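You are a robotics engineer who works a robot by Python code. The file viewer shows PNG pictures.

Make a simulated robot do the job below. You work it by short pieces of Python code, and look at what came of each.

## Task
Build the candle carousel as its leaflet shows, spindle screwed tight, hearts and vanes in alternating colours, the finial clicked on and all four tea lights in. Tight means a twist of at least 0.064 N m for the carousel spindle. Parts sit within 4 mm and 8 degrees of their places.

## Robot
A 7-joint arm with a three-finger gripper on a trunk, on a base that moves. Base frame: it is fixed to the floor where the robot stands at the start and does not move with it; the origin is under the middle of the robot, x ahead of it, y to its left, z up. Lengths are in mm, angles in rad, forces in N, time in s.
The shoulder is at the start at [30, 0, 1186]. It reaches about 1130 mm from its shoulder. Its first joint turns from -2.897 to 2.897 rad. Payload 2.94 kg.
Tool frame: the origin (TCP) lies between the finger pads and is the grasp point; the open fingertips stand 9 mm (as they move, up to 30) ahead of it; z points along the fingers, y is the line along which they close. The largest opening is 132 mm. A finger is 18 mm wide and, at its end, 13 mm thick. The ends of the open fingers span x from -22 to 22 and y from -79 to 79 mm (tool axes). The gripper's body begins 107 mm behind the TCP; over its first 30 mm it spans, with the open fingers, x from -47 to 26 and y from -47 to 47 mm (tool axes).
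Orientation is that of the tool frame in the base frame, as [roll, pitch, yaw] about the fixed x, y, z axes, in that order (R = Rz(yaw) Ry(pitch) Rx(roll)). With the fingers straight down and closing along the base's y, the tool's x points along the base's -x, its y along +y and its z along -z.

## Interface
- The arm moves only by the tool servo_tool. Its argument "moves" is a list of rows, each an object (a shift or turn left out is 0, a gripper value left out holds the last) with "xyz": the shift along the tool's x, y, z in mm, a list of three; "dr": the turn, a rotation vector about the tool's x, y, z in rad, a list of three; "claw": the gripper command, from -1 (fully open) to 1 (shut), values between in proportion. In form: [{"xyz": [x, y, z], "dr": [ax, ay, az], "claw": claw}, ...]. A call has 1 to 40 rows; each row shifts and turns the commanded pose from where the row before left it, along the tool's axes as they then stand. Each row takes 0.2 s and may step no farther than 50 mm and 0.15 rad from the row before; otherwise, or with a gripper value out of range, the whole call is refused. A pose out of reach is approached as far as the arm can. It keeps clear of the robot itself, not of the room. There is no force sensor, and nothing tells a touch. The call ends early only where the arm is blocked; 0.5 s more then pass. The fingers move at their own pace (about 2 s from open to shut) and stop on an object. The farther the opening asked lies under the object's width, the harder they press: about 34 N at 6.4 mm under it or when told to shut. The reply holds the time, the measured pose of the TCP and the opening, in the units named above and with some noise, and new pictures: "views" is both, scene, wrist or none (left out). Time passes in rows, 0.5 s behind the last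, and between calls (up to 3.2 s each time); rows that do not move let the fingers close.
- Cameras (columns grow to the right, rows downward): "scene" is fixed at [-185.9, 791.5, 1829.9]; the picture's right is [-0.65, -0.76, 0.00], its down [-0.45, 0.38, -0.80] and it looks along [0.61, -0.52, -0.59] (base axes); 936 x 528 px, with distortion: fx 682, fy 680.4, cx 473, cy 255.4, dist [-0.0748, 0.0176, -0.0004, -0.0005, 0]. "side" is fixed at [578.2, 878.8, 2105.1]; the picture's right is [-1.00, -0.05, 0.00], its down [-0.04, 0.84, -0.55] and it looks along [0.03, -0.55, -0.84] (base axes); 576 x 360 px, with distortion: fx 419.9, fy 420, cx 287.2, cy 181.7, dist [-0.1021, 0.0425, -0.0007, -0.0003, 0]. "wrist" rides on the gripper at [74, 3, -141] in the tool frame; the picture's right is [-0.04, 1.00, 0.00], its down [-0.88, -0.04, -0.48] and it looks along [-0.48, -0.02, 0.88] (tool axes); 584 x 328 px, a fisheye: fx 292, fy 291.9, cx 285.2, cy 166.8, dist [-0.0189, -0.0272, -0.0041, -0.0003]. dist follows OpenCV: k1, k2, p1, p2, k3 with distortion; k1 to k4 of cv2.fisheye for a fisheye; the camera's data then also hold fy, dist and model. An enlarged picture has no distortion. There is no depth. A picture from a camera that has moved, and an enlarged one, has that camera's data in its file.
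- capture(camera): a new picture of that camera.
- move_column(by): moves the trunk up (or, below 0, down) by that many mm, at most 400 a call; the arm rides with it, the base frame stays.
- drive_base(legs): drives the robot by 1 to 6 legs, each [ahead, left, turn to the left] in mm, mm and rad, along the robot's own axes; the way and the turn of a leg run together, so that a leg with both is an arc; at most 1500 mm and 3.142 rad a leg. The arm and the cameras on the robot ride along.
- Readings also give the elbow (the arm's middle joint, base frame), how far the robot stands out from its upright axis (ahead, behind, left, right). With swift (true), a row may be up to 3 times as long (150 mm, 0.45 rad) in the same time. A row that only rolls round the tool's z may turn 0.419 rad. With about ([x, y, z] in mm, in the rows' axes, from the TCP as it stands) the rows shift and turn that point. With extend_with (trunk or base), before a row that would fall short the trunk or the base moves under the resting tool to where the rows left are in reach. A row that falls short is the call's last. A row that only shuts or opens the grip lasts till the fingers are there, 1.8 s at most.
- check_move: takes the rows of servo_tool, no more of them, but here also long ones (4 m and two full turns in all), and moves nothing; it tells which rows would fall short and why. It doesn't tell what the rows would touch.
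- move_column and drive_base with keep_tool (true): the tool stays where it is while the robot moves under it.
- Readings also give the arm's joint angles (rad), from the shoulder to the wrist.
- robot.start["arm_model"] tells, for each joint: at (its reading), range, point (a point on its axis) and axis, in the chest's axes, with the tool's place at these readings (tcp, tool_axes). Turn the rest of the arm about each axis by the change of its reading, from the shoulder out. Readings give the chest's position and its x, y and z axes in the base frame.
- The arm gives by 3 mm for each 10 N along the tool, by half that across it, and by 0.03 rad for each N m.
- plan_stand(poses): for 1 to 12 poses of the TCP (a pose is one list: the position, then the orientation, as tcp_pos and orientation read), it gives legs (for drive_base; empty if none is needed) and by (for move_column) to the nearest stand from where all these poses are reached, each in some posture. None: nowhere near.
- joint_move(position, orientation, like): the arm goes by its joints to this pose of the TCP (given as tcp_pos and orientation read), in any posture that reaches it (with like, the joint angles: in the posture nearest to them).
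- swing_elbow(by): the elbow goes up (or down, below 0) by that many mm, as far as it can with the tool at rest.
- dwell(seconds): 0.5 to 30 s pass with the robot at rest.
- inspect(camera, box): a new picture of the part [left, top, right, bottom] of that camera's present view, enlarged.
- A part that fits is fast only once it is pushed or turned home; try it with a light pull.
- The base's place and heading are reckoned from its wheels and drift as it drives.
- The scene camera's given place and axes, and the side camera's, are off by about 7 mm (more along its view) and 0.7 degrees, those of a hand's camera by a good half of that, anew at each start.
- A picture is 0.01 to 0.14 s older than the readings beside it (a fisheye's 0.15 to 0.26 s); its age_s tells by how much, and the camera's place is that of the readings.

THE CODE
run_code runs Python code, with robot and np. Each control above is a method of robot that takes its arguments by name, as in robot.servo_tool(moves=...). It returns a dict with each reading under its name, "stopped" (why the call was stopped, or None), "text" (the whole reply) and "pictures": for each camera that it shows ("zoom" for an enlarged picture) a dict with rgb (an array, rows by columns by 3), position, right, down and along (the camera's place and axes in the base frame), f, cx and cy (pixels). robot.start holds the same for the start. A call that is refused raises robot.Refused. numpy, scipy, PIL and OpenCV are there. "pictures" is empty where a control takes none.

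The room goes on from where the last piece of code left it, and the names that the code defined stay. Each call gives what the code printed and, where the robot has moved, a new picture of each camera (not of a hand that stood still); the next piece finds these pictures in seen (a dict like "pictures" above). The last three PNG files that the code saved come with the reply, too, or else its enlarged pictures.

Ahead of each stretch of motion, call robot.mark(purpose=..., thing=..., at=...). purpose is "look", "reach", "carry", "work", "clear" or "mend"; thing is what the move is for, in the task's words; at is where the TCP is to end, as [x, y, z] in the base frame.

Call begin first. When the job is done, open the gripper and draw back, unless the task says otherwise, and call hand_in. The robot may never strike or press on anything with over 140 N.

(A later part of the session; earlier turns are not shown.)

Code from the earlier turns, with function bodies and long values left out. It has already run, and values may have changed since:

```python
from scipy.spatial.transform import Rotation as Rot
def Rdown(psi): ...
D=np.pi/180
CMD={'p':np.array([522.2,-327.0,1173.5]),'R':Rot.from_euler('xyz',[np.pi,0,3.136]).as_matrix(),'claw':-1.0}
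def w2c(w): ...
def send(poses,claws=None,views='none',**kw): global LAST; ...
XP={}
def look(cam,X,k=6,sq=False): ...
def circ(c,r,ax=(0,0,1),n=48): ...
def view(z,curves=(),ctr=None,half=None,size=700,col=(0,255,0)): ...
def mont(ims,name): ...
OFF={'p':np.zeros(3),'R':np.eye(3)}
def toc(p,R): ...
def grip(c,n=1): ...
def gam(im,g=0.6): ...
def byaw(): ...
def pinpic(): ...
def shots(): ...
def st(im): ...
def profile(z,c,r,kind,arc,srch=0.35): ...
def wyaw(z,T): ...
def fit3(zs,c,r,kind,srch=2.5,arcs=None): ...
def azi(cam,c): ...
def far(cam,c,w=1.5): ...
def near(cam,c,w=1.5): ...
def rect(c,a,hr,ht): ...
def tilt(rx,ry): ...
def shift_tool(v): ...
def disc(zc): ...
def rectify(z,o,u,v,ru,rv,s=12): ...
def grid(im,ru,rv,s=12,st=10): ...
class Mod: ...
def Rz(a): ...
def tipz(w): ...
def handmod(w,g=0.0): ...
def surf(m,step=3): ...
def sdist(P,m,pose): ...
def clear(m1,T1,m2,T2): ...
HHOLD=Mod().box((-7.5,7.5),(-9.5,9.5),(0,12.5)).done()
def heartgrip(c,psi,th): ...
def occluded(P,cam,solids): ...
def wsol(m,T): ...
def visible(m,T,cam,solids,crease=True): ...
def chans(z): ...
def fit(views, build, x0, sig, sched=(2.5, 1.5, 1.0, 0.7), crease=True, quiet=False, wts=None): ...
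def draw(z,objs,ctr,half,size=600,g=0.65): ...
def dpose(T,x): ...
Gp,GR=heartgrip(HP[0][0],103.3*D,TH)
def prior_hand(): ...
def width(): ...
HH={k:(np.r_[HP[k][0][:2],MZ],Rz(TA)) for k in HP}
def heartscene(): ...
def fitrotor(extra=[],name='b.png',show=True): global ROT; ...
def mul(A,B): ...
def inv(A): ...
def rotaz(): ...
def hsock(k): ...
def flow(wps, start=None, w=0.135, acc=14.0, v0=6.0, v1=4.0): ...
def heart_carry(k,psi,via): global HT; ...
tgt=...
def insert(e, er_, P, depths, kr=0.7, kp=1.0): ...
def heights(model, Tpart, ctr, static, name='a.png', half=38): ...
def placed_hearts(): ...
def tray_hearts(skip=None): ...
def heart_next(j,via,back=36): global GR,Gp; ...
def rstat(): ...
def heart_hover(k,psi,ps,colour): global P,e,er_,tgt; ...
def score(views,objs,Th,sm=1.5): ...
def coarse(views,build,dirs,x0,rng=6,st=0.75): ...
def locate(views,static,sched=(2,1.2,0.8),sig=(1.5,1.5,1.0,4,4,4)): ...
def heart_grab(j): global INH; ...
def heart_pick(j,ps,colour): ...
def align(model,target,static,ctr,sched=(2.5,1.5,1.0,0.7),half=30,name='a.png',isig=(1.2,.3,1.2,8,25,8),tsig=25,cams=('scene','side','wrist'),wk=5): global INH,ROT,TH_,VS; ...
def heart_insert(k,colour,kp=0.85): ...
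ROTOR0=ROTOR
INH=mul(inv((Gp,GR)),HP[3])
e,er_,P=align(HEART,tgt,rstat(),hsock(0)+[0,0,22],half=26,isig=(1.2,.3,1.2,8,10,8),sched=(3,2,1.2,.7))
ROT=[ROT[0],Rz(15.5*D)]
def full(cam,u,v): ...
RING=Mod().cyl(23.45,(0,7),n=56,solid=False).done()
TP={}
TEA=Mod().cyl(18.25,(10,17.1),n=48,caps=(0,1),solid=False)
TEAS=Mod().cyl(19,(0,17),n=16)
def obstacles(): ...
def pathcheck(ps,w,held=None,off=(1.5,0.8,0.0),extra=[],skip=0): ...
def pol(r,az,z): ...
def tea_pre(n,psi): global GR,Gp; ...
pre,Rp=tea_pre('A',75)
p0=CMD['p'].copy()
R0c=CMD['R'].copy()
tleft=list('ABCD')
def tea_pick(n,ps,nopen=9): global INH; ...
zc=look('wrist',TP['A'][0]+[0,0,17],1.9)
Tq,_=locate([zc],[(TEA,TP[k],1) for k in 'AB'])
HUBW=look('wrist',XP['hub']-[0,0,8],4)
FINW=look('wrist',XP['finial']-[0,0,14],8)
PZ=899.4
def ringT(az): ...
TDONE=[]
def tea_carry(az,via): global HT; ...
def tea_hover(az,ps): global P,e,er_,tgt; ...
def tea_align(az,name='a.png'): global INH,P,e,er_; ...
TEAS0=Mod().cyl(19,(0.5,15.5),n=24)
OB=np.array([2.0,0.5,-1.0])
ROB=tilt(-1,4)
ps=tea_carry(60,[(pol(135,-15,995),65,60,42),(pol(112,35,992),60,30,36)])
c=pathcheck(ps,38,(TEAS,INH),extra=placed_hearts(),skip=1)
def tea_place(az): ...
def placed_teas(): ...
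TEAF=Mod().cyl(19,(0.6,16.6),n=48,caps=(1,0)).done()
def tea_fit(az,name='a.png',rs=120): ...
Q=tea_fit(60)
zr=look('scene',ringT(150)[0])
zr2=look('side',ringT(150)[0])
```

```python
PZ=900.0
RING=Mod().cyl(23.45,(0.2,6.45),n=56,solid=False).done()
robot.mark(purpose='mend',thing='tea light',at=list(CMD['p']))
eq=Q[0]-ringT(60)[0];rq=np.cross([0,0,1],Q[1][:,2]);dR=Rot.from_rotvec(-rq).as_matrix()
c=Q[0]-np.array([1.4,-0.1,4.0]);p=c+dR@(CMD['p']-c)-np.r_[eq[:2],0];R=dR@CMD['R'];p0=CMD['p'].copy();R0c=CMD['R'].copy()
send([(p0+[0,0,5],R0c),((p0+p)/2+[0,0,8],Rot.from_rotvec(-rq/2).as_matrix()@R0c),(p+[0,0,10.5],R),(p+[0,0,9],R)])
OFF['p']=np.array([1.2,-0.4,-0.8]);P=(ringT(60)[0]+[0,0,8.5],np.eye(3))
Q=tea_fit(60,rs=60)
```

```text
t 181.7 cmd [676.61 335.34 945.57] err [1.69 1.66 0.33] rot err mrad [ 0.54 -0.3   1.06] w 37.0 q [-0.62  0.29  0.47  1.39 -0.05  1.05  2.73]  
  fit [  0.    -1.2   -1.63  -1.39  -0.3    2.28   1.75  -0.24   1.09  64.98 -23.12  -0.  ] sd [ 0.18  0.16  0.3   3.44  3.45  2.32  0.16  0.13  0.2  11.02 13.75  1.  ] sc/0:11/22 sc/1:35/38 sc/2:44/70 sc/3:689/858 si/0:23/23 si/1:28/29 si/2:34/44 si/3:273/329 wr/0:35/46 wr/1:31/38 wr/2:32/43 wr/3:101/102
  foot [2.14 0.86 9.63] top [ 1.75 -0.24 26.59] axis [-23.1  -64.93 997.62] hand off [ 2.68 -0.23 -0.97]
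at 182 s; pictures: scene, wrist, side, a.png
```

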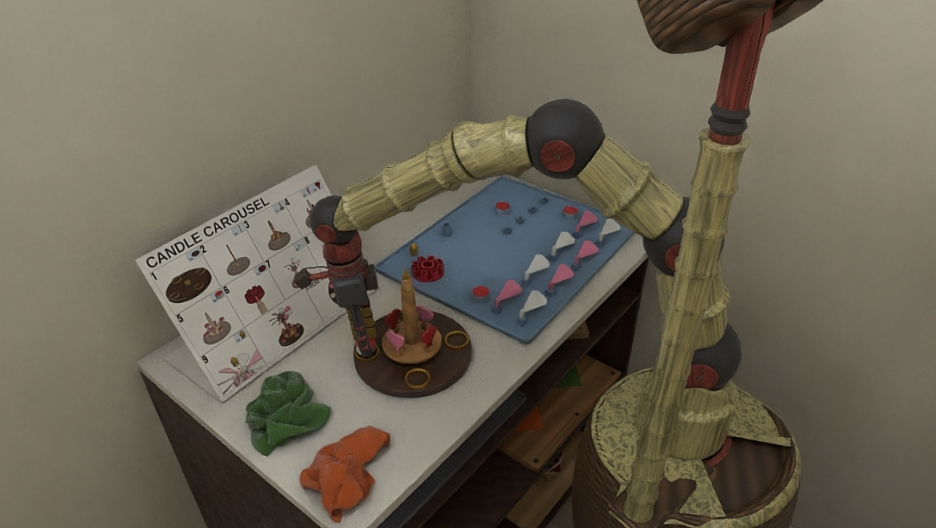

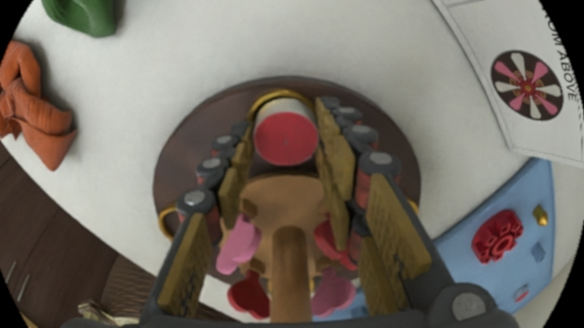

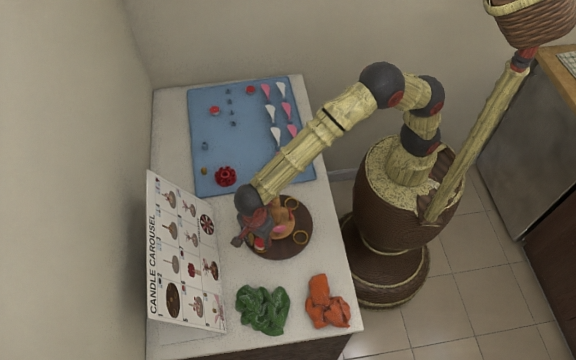

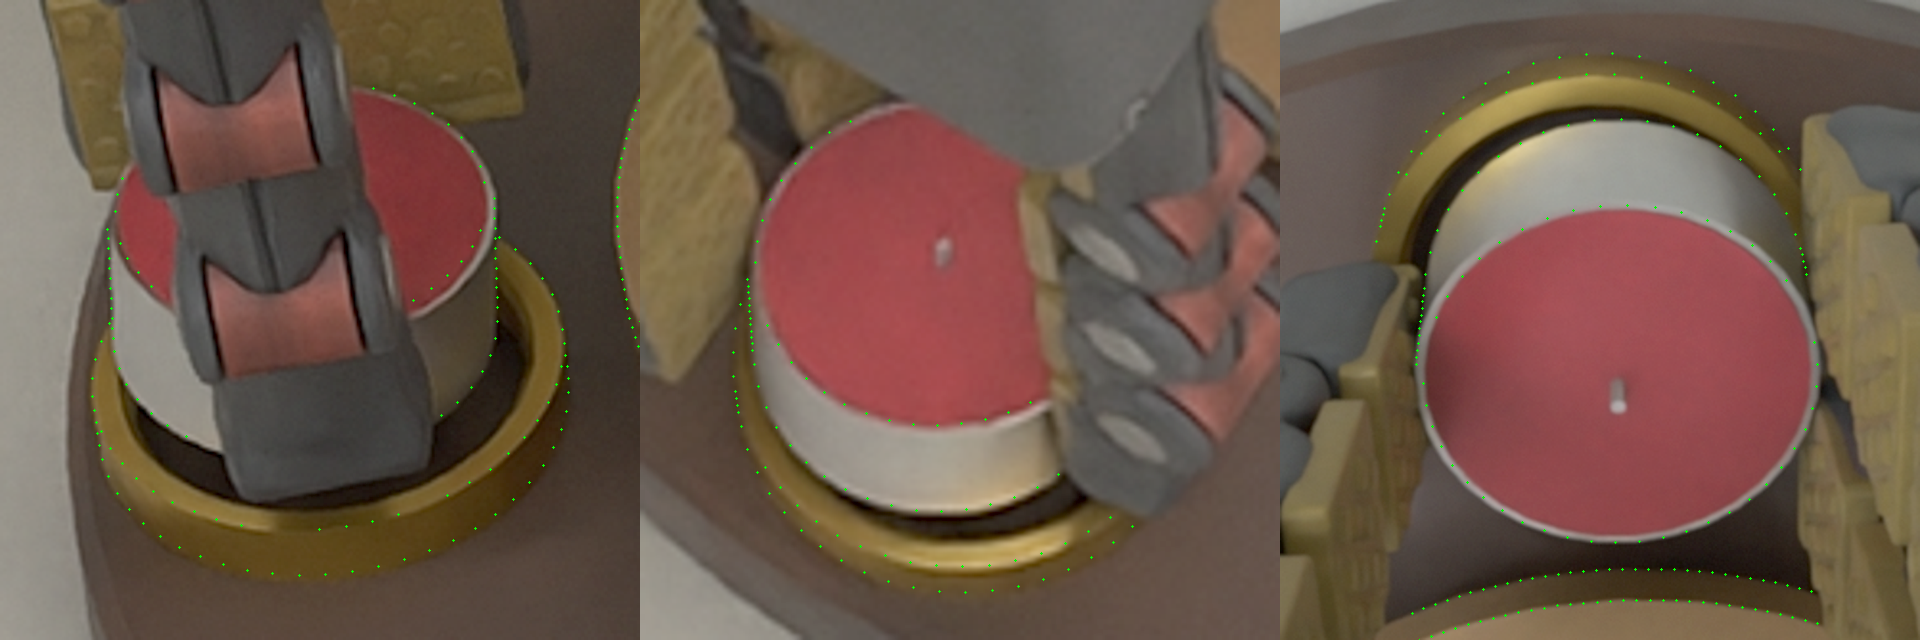

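```python
p0=CMD['p'].copy();R=CMD['R']
send([(p0+[-1.5,-1.0,-0.8],R),(p0+[-1.5,-1.0,-2.0],R)])
OFF['p']=np.array([2.0,-0.3,-0.5]);P=(ringT(60)[0]+[0,-1.2,7.8],np.eye(3))
Q=tea_fit(60,rs=80)
```

```text
t 182.5 cmd [675.11 334.34 943.57] err [ 2.89  2.16 -0.47] rot err mrad [ 0.54 -0.3   1.06] w 37.0 q [-0.62  0.28  0.47  1.4  -0.05  1.04  2.73]  
  fit [ -0.42  -1.69   1.09  -3.04   1.53   0.39  -0.35  -0.22   0.21  72.81 -30.08  -0.  ] sd [ 0.18  0.16  0.29  3.52  3.48  2.33  0.16  0.14  0.24 11.7  14.07  1.  ] sc/0:7/22 sc/1:31/38 sc/2:39/63 sc/3:692/858 si/0:13/23 si/1:28/29 si/2:34/43 si/3:263/325 wr/0:33/44 wr/1:32/38 wr/2:35/43 wr/3:105/106
  foot [ 0.16 -0.18  8.06] top [-0.35 -1.42 25.01] axis [-30.05 -72.73 996.9 ] hand off [ 2.32 -0.14  0.09]
at 182 s; pictures: scene, wrist, side, a.png
```

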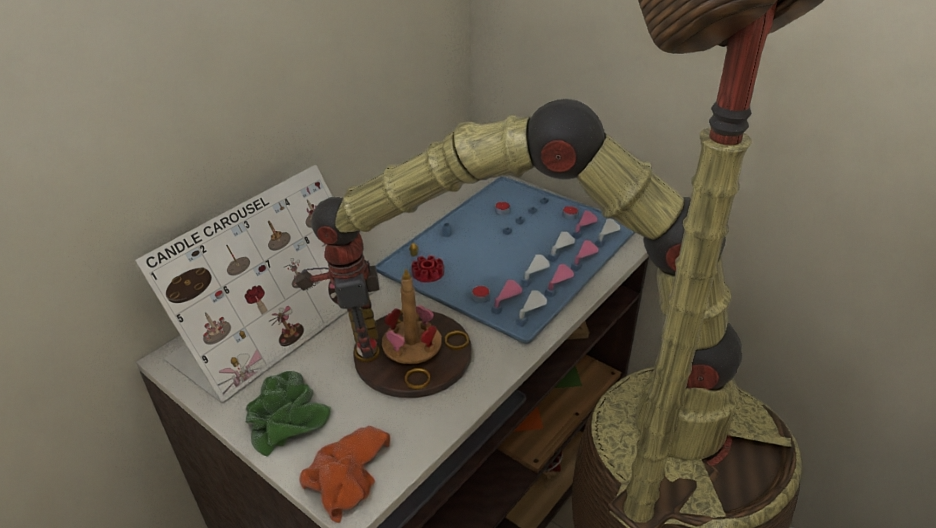

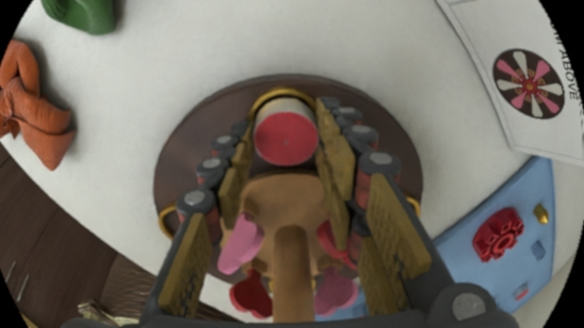

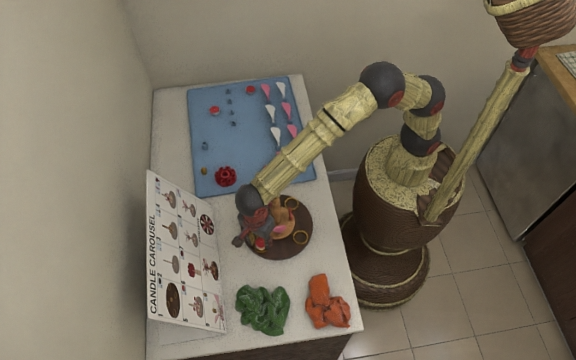

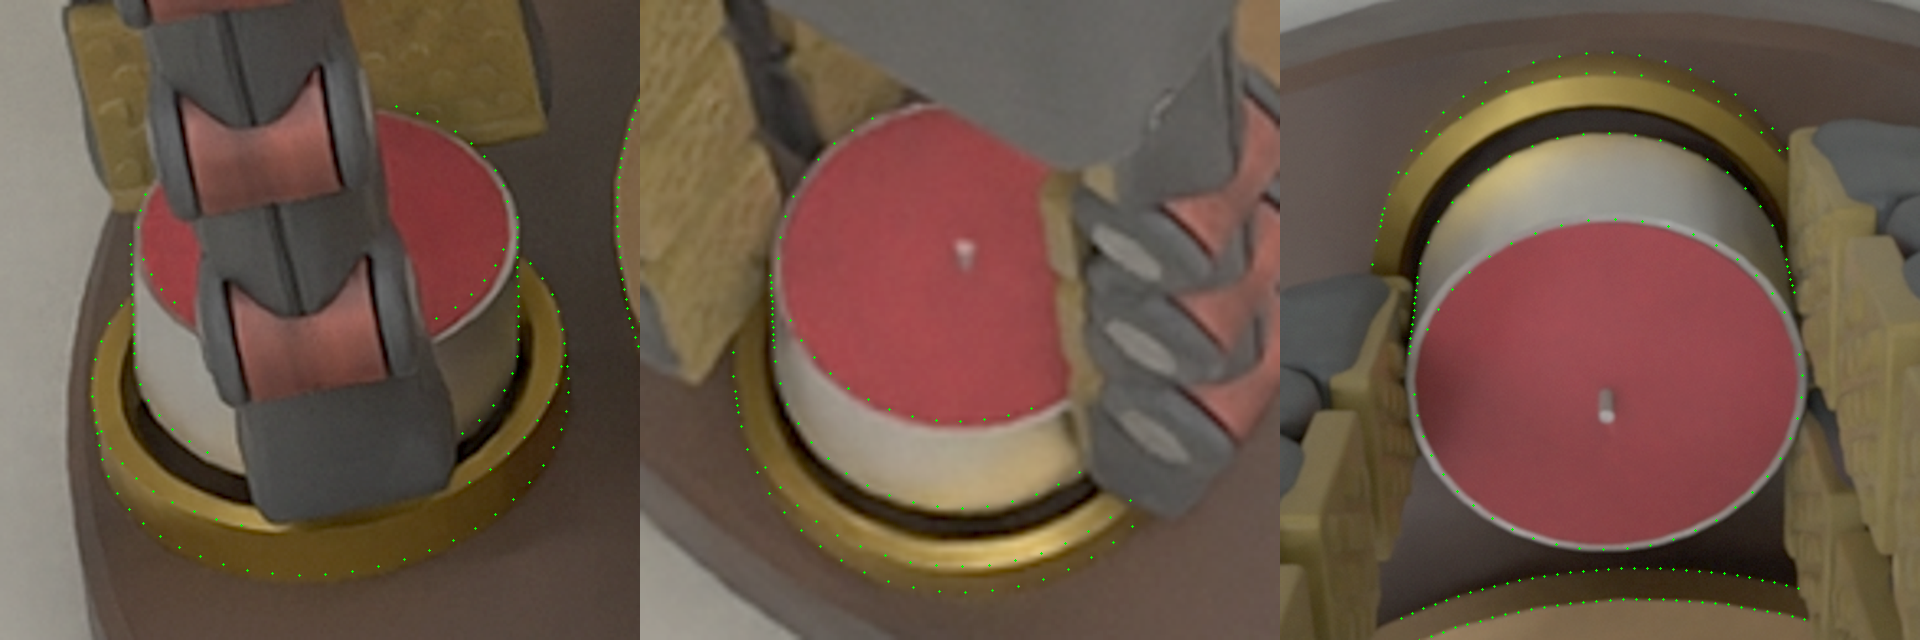

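```python
robot.mark(purpose='carry',thing='tea light',at=list(CMD['p']+[0,0,-7]))
p0=CMD['p'].copy();R=CMD['R']
send([(p0+[0,0.1*d/3,-d],R) for d in (1.8,3.6,5.4,7.0)])
OFF['p']=np.array([2.2,-0.2,0.3]);P=(ringT(60)[0]+[0,-1.0,1.0],np.eye(3))
Q=tea_fit(60,rs=80)
```

```text
t 183.5 cmd [675.11 334.58 936.57] err [1.59 2.92 0.23] rot err mrad [ 0.41 -2.53  1.22] w 37.0 q [-0.62  0.29  0.48  1.4  -0.05  1.03  2.73]  
  fit [  0.2   -1.5   -0.04  -1.53   1.27   1.41   0.05   0.09   0.75  51.53 -26.19   0.  ] sd [ 0.18  0.16  0.3   3.62  3.51  2.57  0.16  0.14  0.25 11.94 14.    1.  ] sc/0:9/22 sc/1:27/38 sc/2:37/55 sc/3:689/858 si/0:18/23 si/1:18/29 si/2:30/39 si/3:261/327 wr/0:35/45 wr/1:27/35 wr/2:25/39 wr/3:89/89
  foot [ 0.49 -0.03  1.78] top [ 0.05 -0.91 18.75] axis [-26.18 -51.51 998.33] hand off [ 2.41 -0.11  0.48]
at 184 s; pictures: scene, wrist, side, a.png
```

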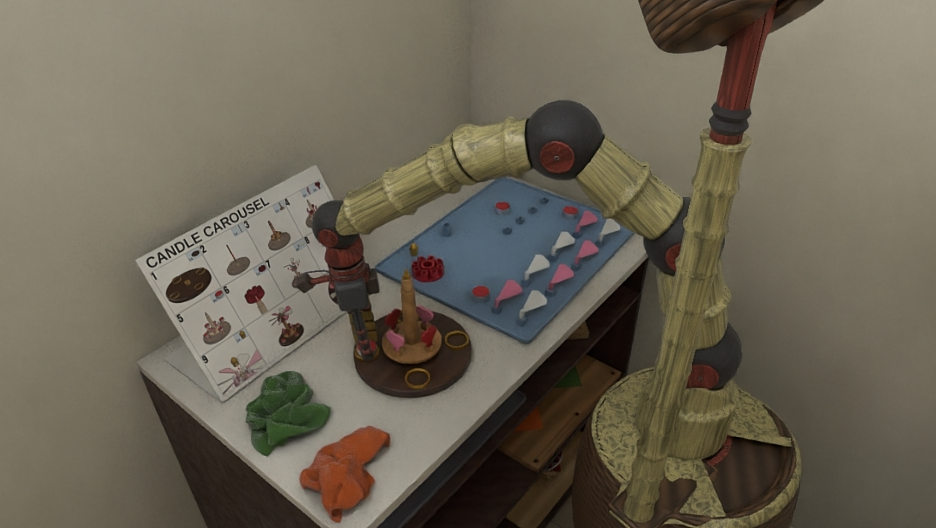

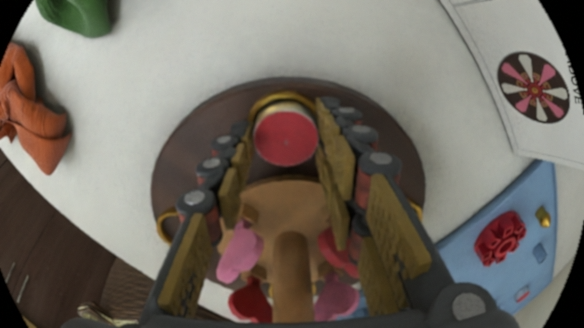

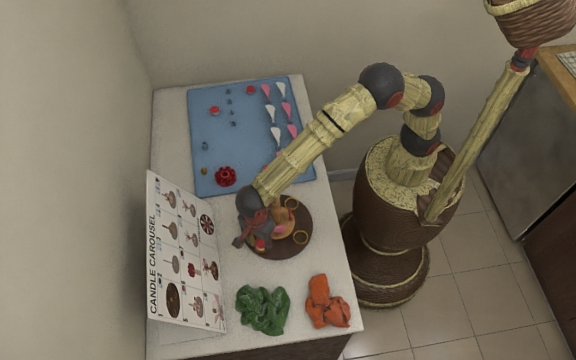

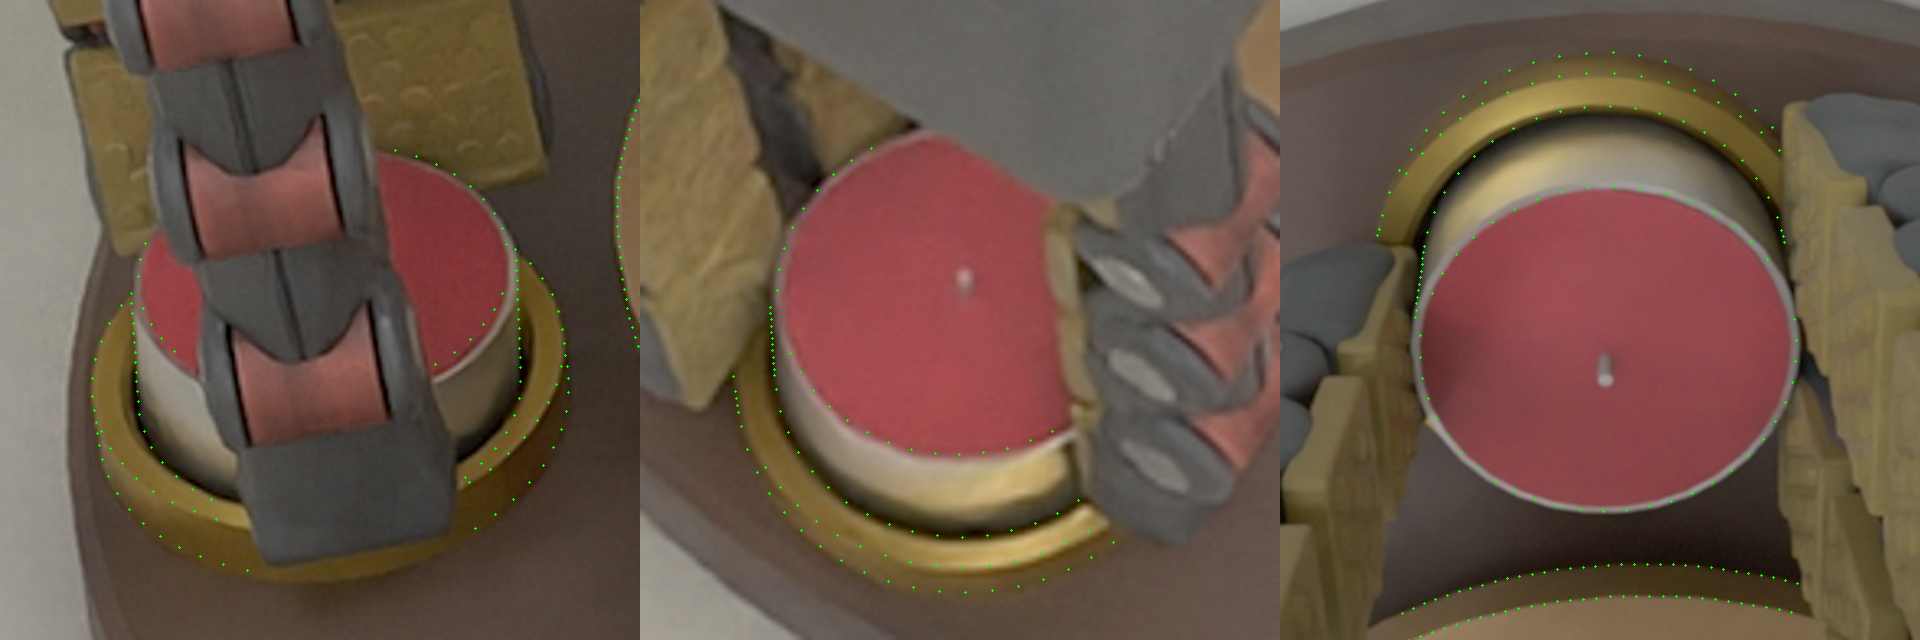

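```python
robot.mark(purpose='clear',thing='tea light',at=list(CMD['p']+[0,0,40]))
grip(w2c(48));TDONE.append(60)
P=(ringT(60)[0],np.eye(3));Q=tea_fit(60,rs=60)
def placed_teas(): return [('tea%d'%a,TEAS,ringT(a)) for a in TDONE]
OT=np.array([2.5,0.5,-0.5]);ROT_T=tilt(1,4)
pre,Rp=tea_pre('D',135);p0=CMD['p'].copy();R0c=CMD['R'].copy()
ps=flow([(p0+[0,0,45],R0c,18,22),(pol(125,35,1000),R0c,30,36),(pol(150,-25,1005),Rdown(68*D),60,44),(pre+[0,0,45],Rp,35,46),(pre,Rp,0,18)])
c=pathcheck(ps,[48]*9+[52]*(len(ps)-9),extra=placed_hearts()+placed_teas(),off=OFF['p'])
```

```text
t 184.3 cmd [675.11 334.58 936.57] err [ 1.69  1.42 -0.87] rot err mrad [-0.46 -2.03  1.22] w 48.4 q [-0.62  0.29  0.48  1.4  -0.05  1.03  2.73]  
  fit [  0.1   -1.2    1.07  -0.54  -0.49  -1.54   0.44  -0.38   0.92 -12.27  12.25  -0.01] sd [ 0.15  0.15  0.27  3.58  3.37  2.1   0.14  0.13  0.24 11.86 13.37  1.  ] sc/0:10/22 sc/1:26/37 sc/2:37/53 sc/3:684/858 si/0:17/25 si/1:25/29 si/2:33/48 si/3:251/319 wr/0:32/44 wr/1:33/44 wr/2:54/65 wr/3:152/170
  foot [ 0.23 -0.59  0.92] top [ 0.44 -0.38 17.92] axis [ 12.25  12.27 999.85] hand off [2.03 0.42 0.03]
  clearance {'rotor': (8.1, 0), 'leaflet': (36.5, 7), 'heart1': (24.4, 1), 'heart0': (14.9, 0), 'tea60': (5.0, 0), 'wall': (25.6, 23)} rows 25
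at 184 s; pictures: scene, wrist, side, a.png
```

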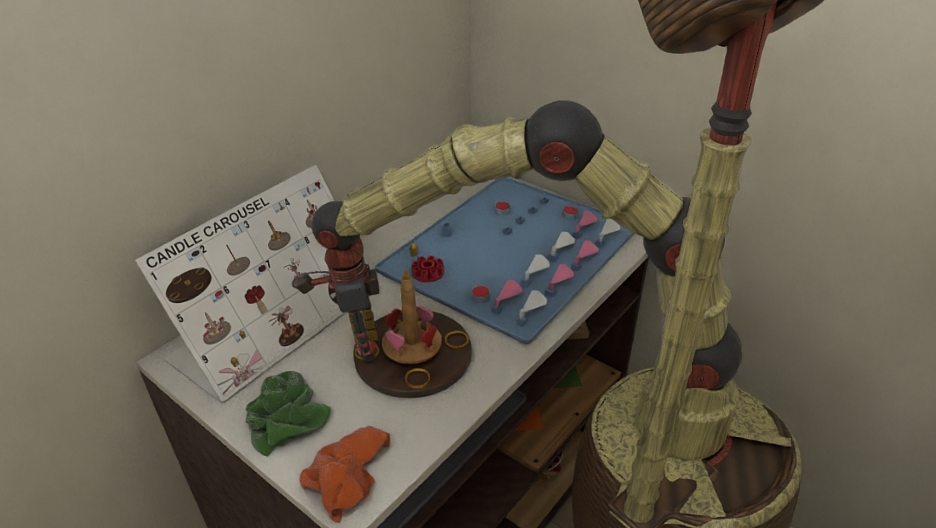

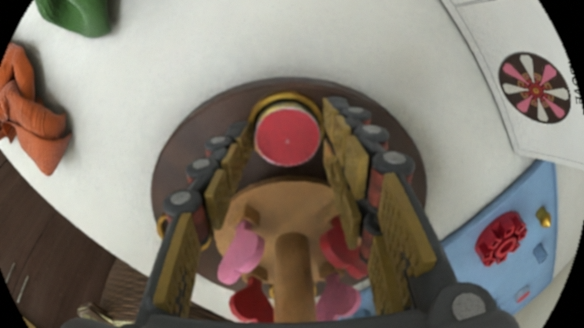

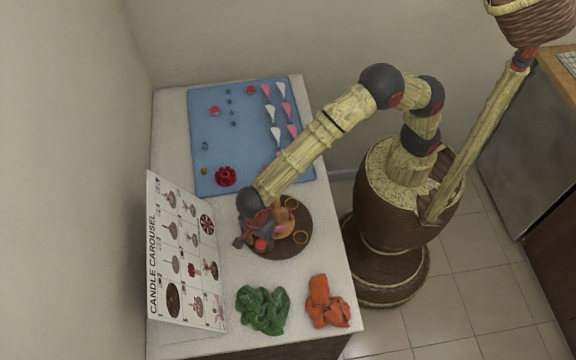

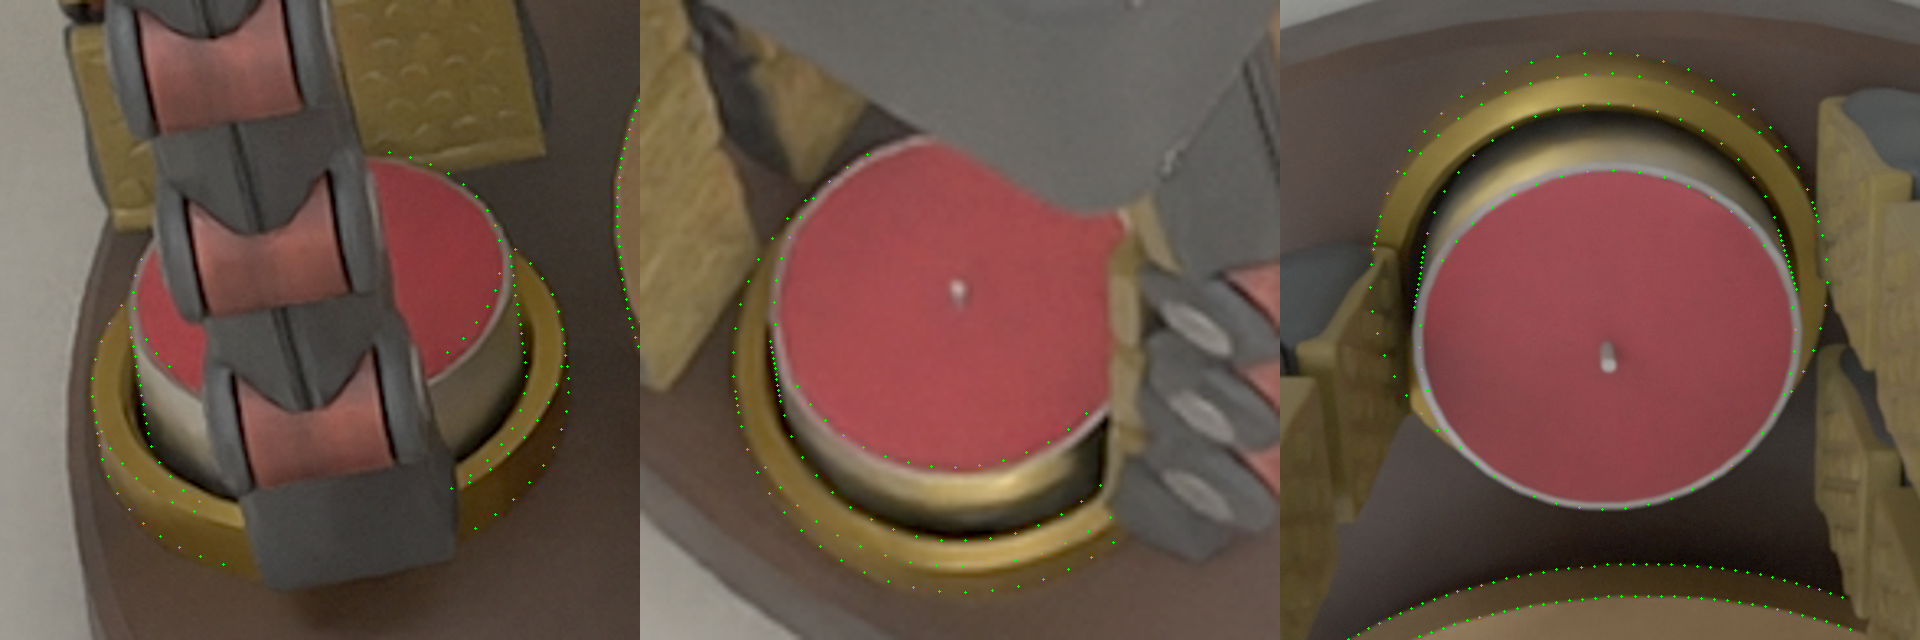

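```python
TEAF=Mod().cyl(19,(0.7,16.8),n=48,caps=(1,1)).done()
def tea_pick(n,ps,nopen=9):
    global INH
    robot.mark(purpose='reach',thing='tea light',at=list(Gp))
    send(ps,[None]*nopen+[w2c(52)]*(len(ps)-nopen))
    zc=look('wrist',TP[n][0]+[0,0,17],2.4);T,objs=locate([zc],[(m,TP[k],1) for k in tleft for m in (TEA,TEAF)]+[(HHOLD,HH[k],1) for k in HH])
    im=draw(zc,objs,TP[n][0]+[0,0,17],60,600)
    p1,R1=toc(Gp,GR);p0=CMD['p'].copy();print('  step',p1-p0)
    assert np.linalg.norm((p1-p0)[:2])<5 and abs(p1[2]-p0[2]+32)<4.5
    ps=[(np.r_[p1[:2],p0[2]+(p1[2]-p0[2])*t],R1) for t in (0.2,0.5,0.8,1.0)]
    send(ps+[ps[-1]],[None,None,None,None,w2c(31)])
    INH=mul(inv((Gp,GR)),TP[n]);tleft.remove(n)
    z1=look('scene',TP[n][0]+[0,0,20]);mont([im,gam(view(z1,[],TP[n][0]+[0,0,20],40,600))],'a.png')
tea_pick('D',ps)
def tea_carry(az,via,hov=13.5):
    global HT
    HT=(ringT(az)[0],Rz((az)*D)@Rz(-np.arctan2(GR[1,0],GR[0,0])));Tg=mul(HT,inv(INH));tg=Tg[0]-OB;Rt=ROB.T@Tg[1];p0=CMD['p'].copy();R0c=CMD['R'].copy()
    return flow([(p0+[0,0,60],R0c,25,30)]+[(v[0],Rdown(v[1]*D),v[2],v[3]) for v in via]+[(tg+[0,0,55],Rt,14,30),(tg+[0,0,hov],Rt,0,11)])
def tea_align(az,name='a.png'):
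    global e,er_,P,INH
    T0_=prior_hand();hm=handmod(width(),0.8);ctr=ringT(az)[0]+[0,0,15];vs=[look('scene',ctr),look('side',ctr),look('wrist',ctr,3)];I0=INH
    stat=[(RING,ringT(az),1),(ROTOR0,ROT,1)]+[(m,T,0) for _,m,T in placed_hearts()+placed_teas()]
    def build(x):
        T=dpose(T0_,x[:6]);Q=mul(T,dpose(I0,x[6:12]));return [(TEA,Q,1),(TEAF,Q,1)]+stat+[(hm,T,0)],T
    x=coarse(vs[2:],build,np.eye(12)[:2],np.zeros(12),rng=4.5)
    x=fit(vs,build,x,[1.5,1.5,1.5,4,4,4,.7,.4,1.2,15,30,1],(2.5,2,1.5,1,.6));objs,T=build(x);INH=dpose(I0,x[6:12])
    OFF['p']=T[0]-CMD['p'];OFF['R']=T[1]@CMD['R'].T
    P=objs[0][1];e=P[0]-ringT(az)[0];er_=np.cross([0,0,1],P[1][:,2])
    print('  off',OFF['p'],1000*Rot.from_matrix(OFF['R']).as_rotvec(),'| light - place',e,'mrad',1000*er_)
    mont([draw(z_,objs,ctr,34,640) for z_ in vs],name)
OB=np.array([1.5,0.0,-0.5]);ROB=tilt(-1,4)
ps=tea_carry(150,[(pol(150,225,1000),145,70,46),(pol(115,175,995),150,30,36)])
c=pathcheck(ps,38,(TEAS,INH),extra=placed_hearts()+placed_teas(),skip=1)
```

```text
t 190.4 cmd [ 769.34 -340.83  955.5 ] err [ 5.06  0.93 -2.8 ] rot err mrad [-0.83  3.01 -1.2 ] w 52.4 q [0.52 0.45 0.39 1.2  0.   1.09 0.27]  
  coarse 1.03 (np.float64(-2.25), np.float64(-0.75))
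  fit [-2.38 -1.16  1.27 -0.3   0.26  0.96] sd [0.23 0.29 0.4  3.6  3.52 2.23] wr/4:36/41 wr/5:53/87 wr/8:24/27
  hand [ 771.66 -340.82  955.24] off [ 2.32  0.01 -0.26] [0.05 5.05 0.4 ]
  step [  0.18   0.49 -32.24]
t 192.9 cmd [ 769.52 -340.34  923.26] err [ 4.58  1.54 -2.76] rot err mrad [2.57 5.35 7.21] w 37.2 q [0.51 0.47 0.42 1.21 0.   1.04 0.26]  
  clearance {'wall': (27.1, 1), 'rotor': (9.8, 24), 'spindle': (35.5, 21), 'heart2': (19.1, 17), 'heart1': (13.0, 23)} rows 25
at 193 s; pictures: scene, wrist, side, a.png
```

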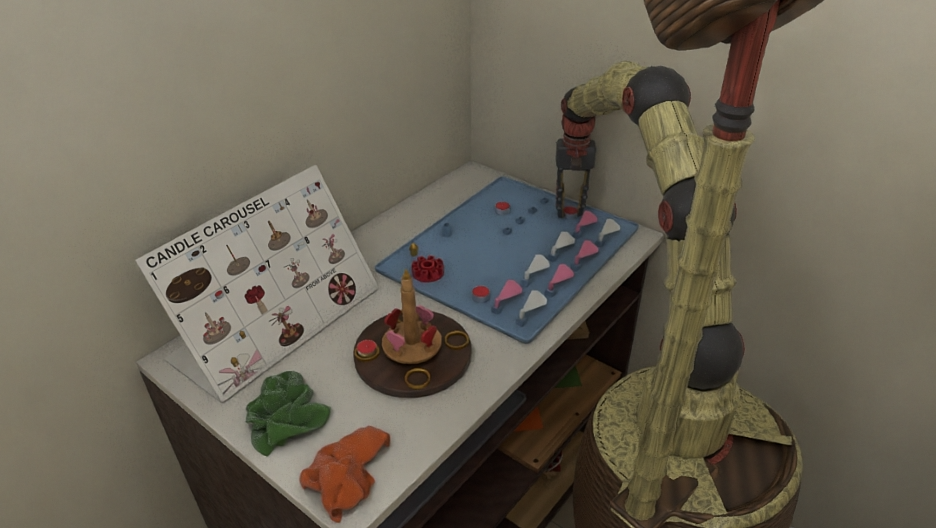

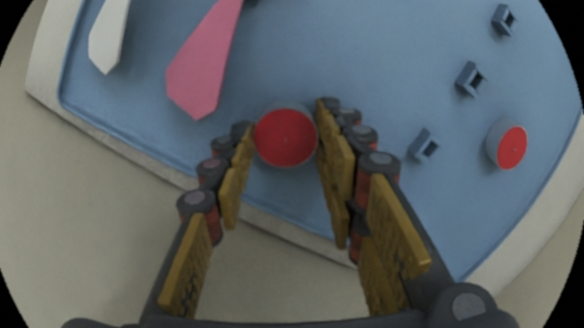

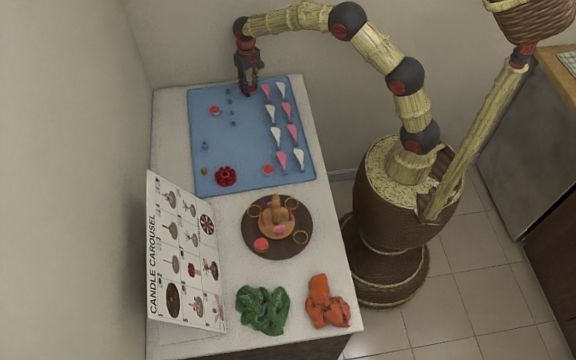

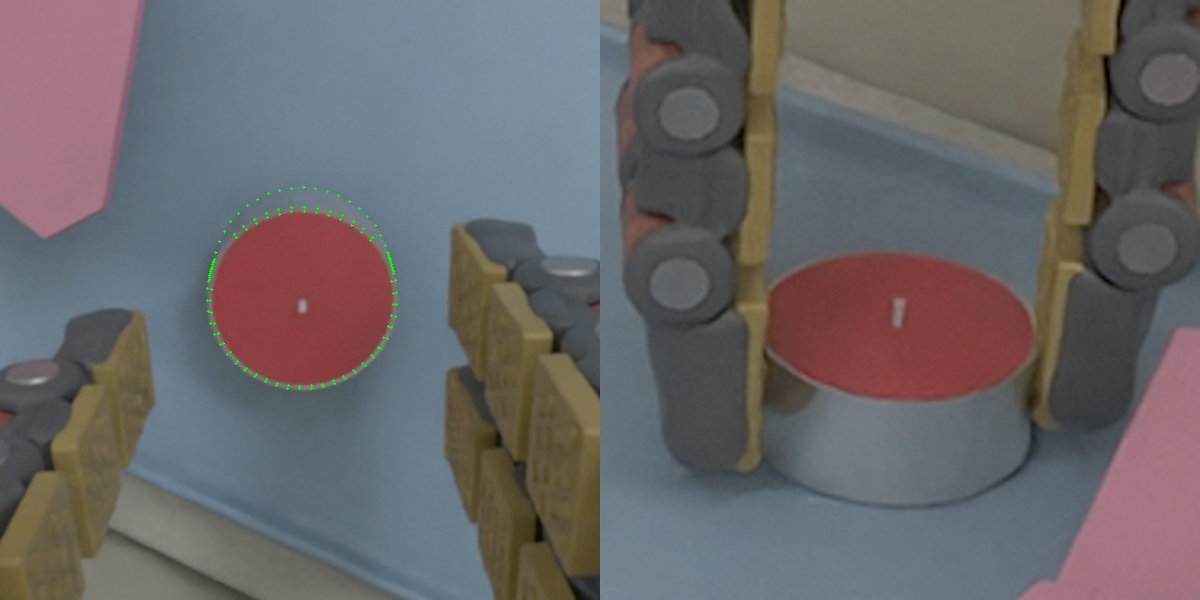

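```python
import inspect as _i
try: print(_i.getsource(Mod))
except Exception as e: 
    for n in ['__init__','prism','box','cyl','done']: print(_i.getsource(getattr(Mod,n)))
```

```text
at 193 s; pictures: none, as the robot has not moved
```

```python
tea_hover(150,ps)
```

```text
t 199.0 cmd [556.08 301.53 952.4 ] err [1.52 0.87 0.5 ] rot err mrad [-0.88  7.39  1.01] w 37.2 q [-0.68 -0.04  0.56  1.75  0.01  0.87  1.19]  
  coarse 2.39 (np.float64(0.75), np.float64(0.75))
  fit [ 0.43  0.03  0.23  3.7   0.16  4.37  0.24 -0.36 -2.04 -3.29 11.06  0.01] sd [0.17 0.18 0.28 3.28 3.05 2.15 0.15 0.1  0.29 7.91 7.7  1.  ] sc/0:21/44 sc/1:37/62 sc/2:39/57 sc/3:175/188 si/0:9/9 si/1:20/31 si/2:25/26 si/3:431/500 wr/0:23/43 wr/1:74/85 wr/2:28/41 wr/3:107/120
  off [1.22 0.47 0.97] [3.71 7.89 4.81] | light - place [-0.81  0.45 17.01] mrad [13.05 11.88 -0.  ]
at 199 s; pictures: scene, wrist, side, a.png
```

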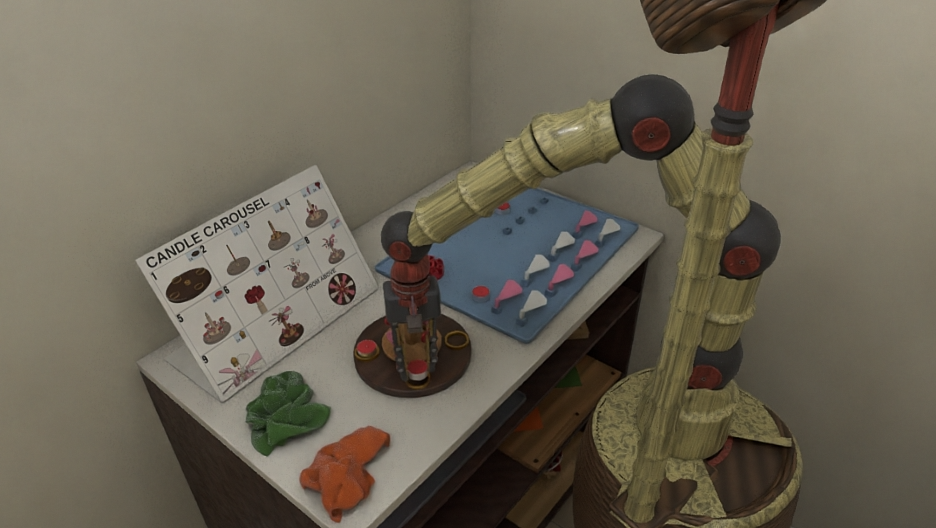

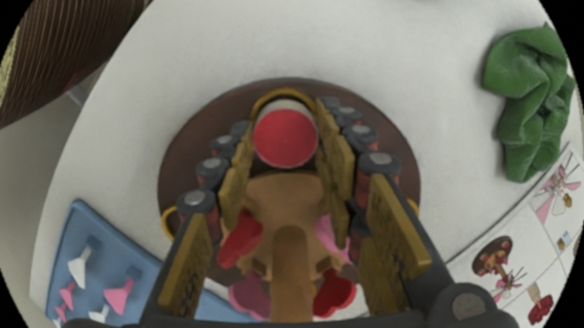

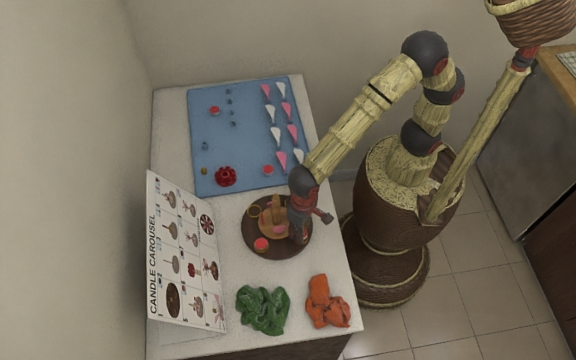

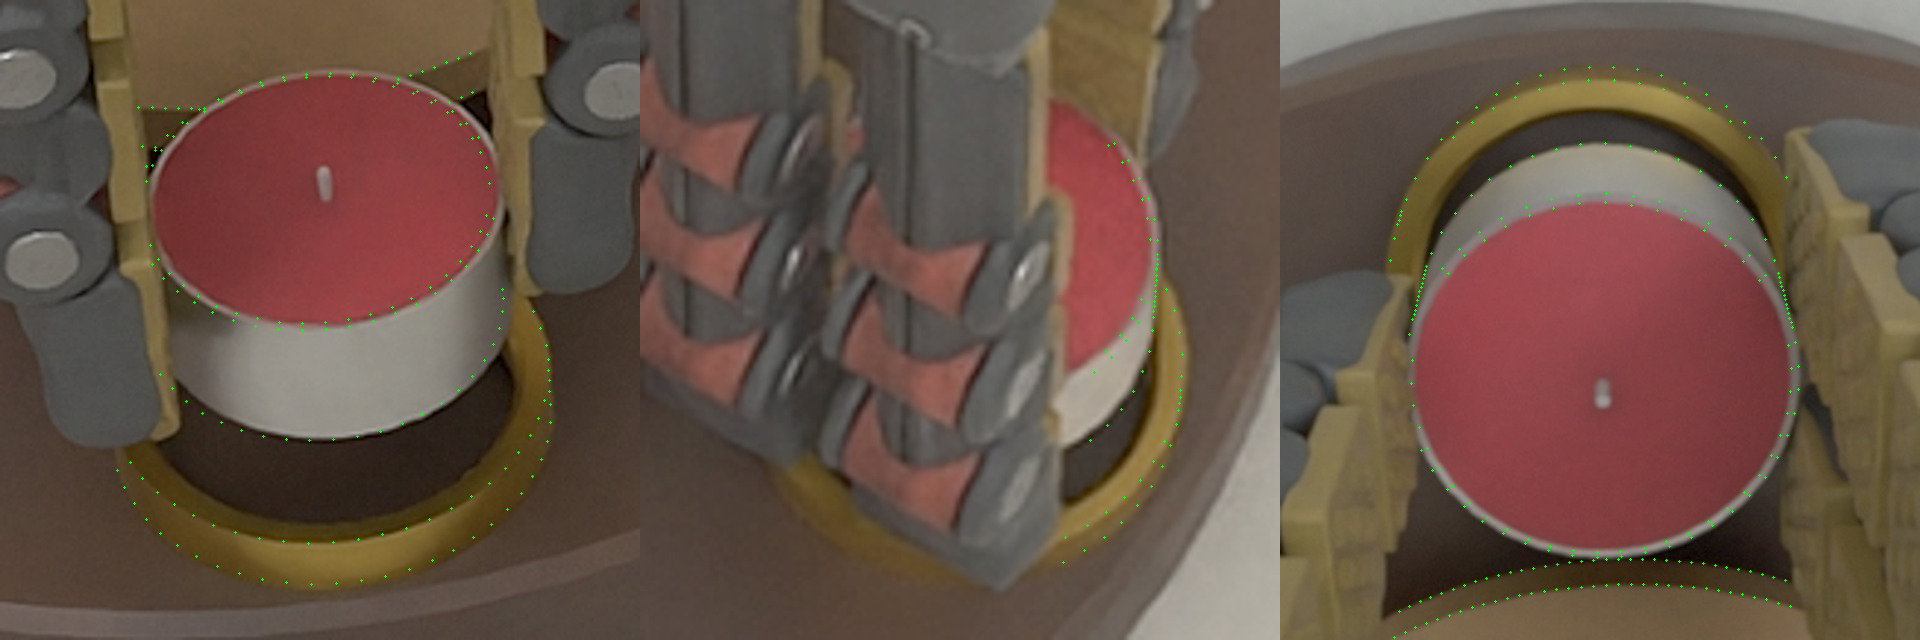

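```python
insert(e,er_,P,[3,6.5,8.8],kp=1.0,kr=0.6)
tea_align(150)
```

```text
t 199.9 cmd [556.63 301.37 943.6 ] err [1.87 1.53 0.3 ] rot err mrad [ 1.57 -3.16  1.03] w 37.2 q [-0.68 -0.04  0.57  1.76 -0.02  0.84  1.21]  
  coarse 2.33 (np.float64(1.5), np.float64(-2.25))
  fit [ 1.1  -2.18  0.39 -3.64 -3.96  3.58 -0.48 -0.04  1.65  4.88 -6.62  0.  ] sd [0.21 0.2  0.36 3.46 3.58 2.23 0.16 0.1  0.29 7.66 7.71 1.  ] sc/0:27/44 sc/1:36/63 sc/2:35/51 sc/3:208/217 si/0:3/8 si/1:7/27 si/2:29/31 si/3:425/497 wr/0:43/43 wr/1:66/84 wr/2:18/40 wr/3:94/114
  off [ 3.06 -1.86  0.21] [-3.24 -6.66  3.9 ] | light - place [ 2.8  -2.86  5.82] mrad [ -9.19 -13.17   0.  ]
at 200 s; pictures: scene, wrist, side, a.png
```

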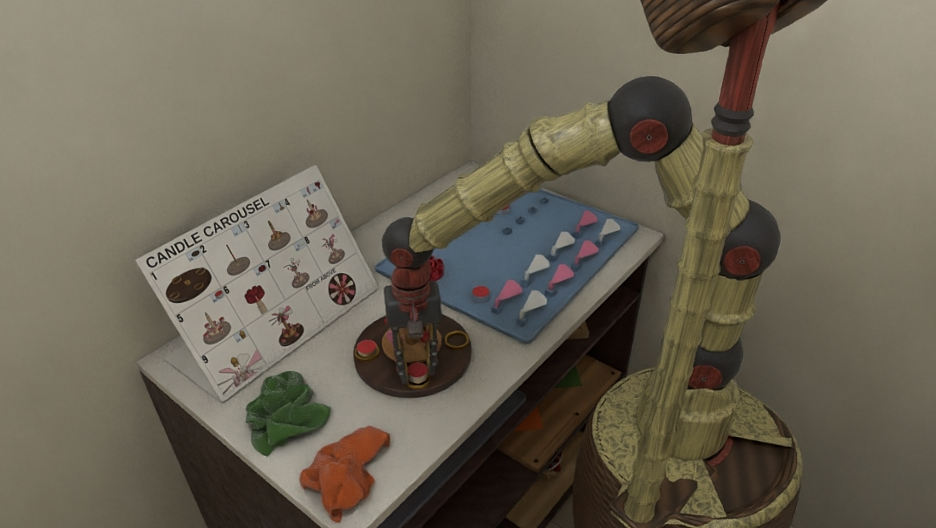

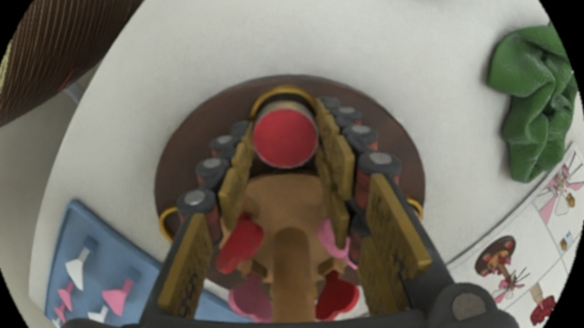

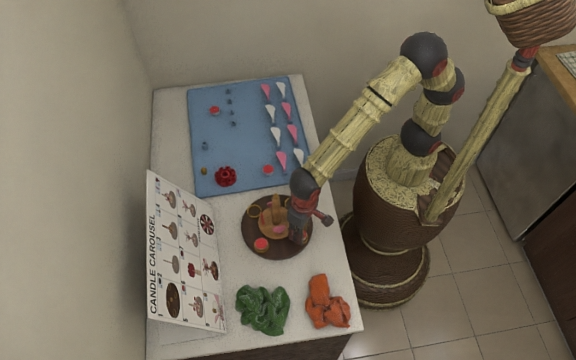

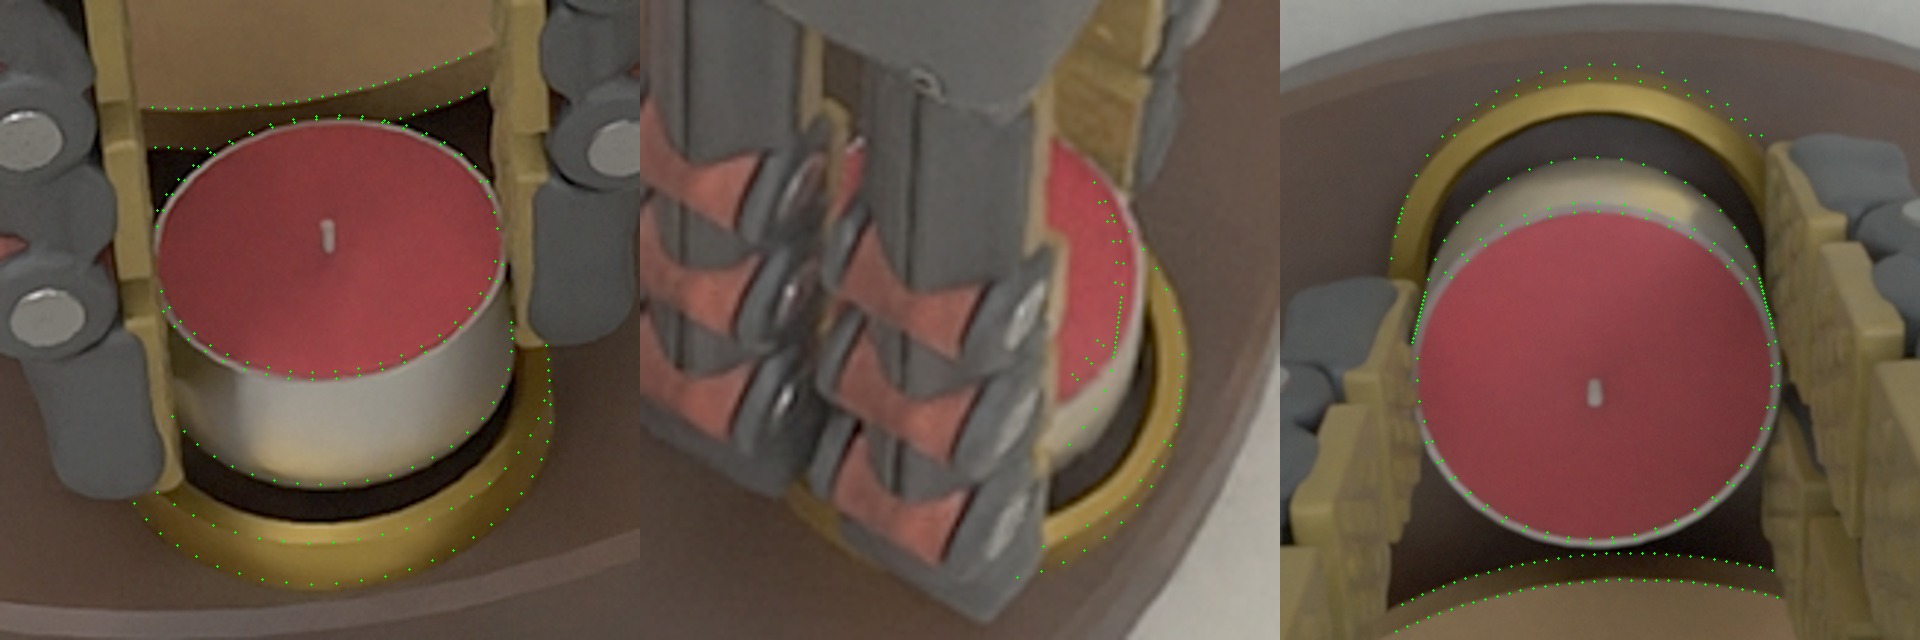

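```python
def radii(m):
    return sorted(set((round(float(np.hypot(*p0[:2])),2),round(float(p0[2]),2)) for p0,p1,a,b in m.E))
print('RING',radii(RING));print('TEA',radii(TEA));print('TEAF',radii(TEAF))
print(INH)
az=150;ctr=ringT(az)[0]+[0,0,12]
vs=[look('scene',ctr),look('side',ctr),look('wrist',ctr,3.5)]
T0_=(CMD['p']+[1.4,0.4,0.8],Rot.from_rotvec([0.002,0.001,0.004]).as_matrix()@CMD['R']);hm=handmod(width(),0.5)
I0=dpose(INH,-np.array([-0.48,-0.04,1.65,4.88,-6.62,0]))
stat=[(RING,ringT(az),1),(ROTOR0,ROT,1)]
def build(x):
    T=dpose(T0_,x[:6]);Q=mul(T,dpose(I0,x[6:12]));return [(TEA,Q,1),(TEAF,Q,1)]+stat+[(hm,T,0)],T
x=fit(vs,build,np.zeros(12),[1.5,1.5,1.5,4,4,4,.3,.3,.5,5,10,1],(1.5,1.2,1,.6));objs,T=build(x)
print(objs[0][1][0]-ringT(az)[0],T[0]-CMD['p'])
mont([draw(z_,objs,ctr,32,640) for z_ in vs],'a.png')
```

```text
RING [(23.45, 0.2), (23.45, 6.45)]
TEA [(18.25, 17.1)]
TEAF [(19.0, 0.7), (19.0, 16.8)]
(array([-0.23, -0.2 , 38.01]), array([[-0.71,  0.71, -0.  ],
       [ 0.71,  0.71,  0.  ],
       [ 0.  , -0.  , -1.  ]]))
  fit [ 0.12 -1.11  0.05  0.01 -0.94  0.78 -0.12  0.01 -0.02  0.42 -6.6   0.  ] sd [0.18 0.17 0.32 3.7  3.69 2.98 0.13 0.07 0.28 4.31 6.01 1.  ] sc/0:22/44 sc/1:58/62 sc/2:35/49 sc/3:207/215 si/0:10/10 si/1:27/30 si/2:26/28 si/3:448/533 wr/0:22/43 wr/1:84/85 wr/2:20/39 wr/3:29/90
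[ 0.69 -1.29  8.12] [ 1.52 -0.71  0.85]
at 200 s; pictures: a.png
```

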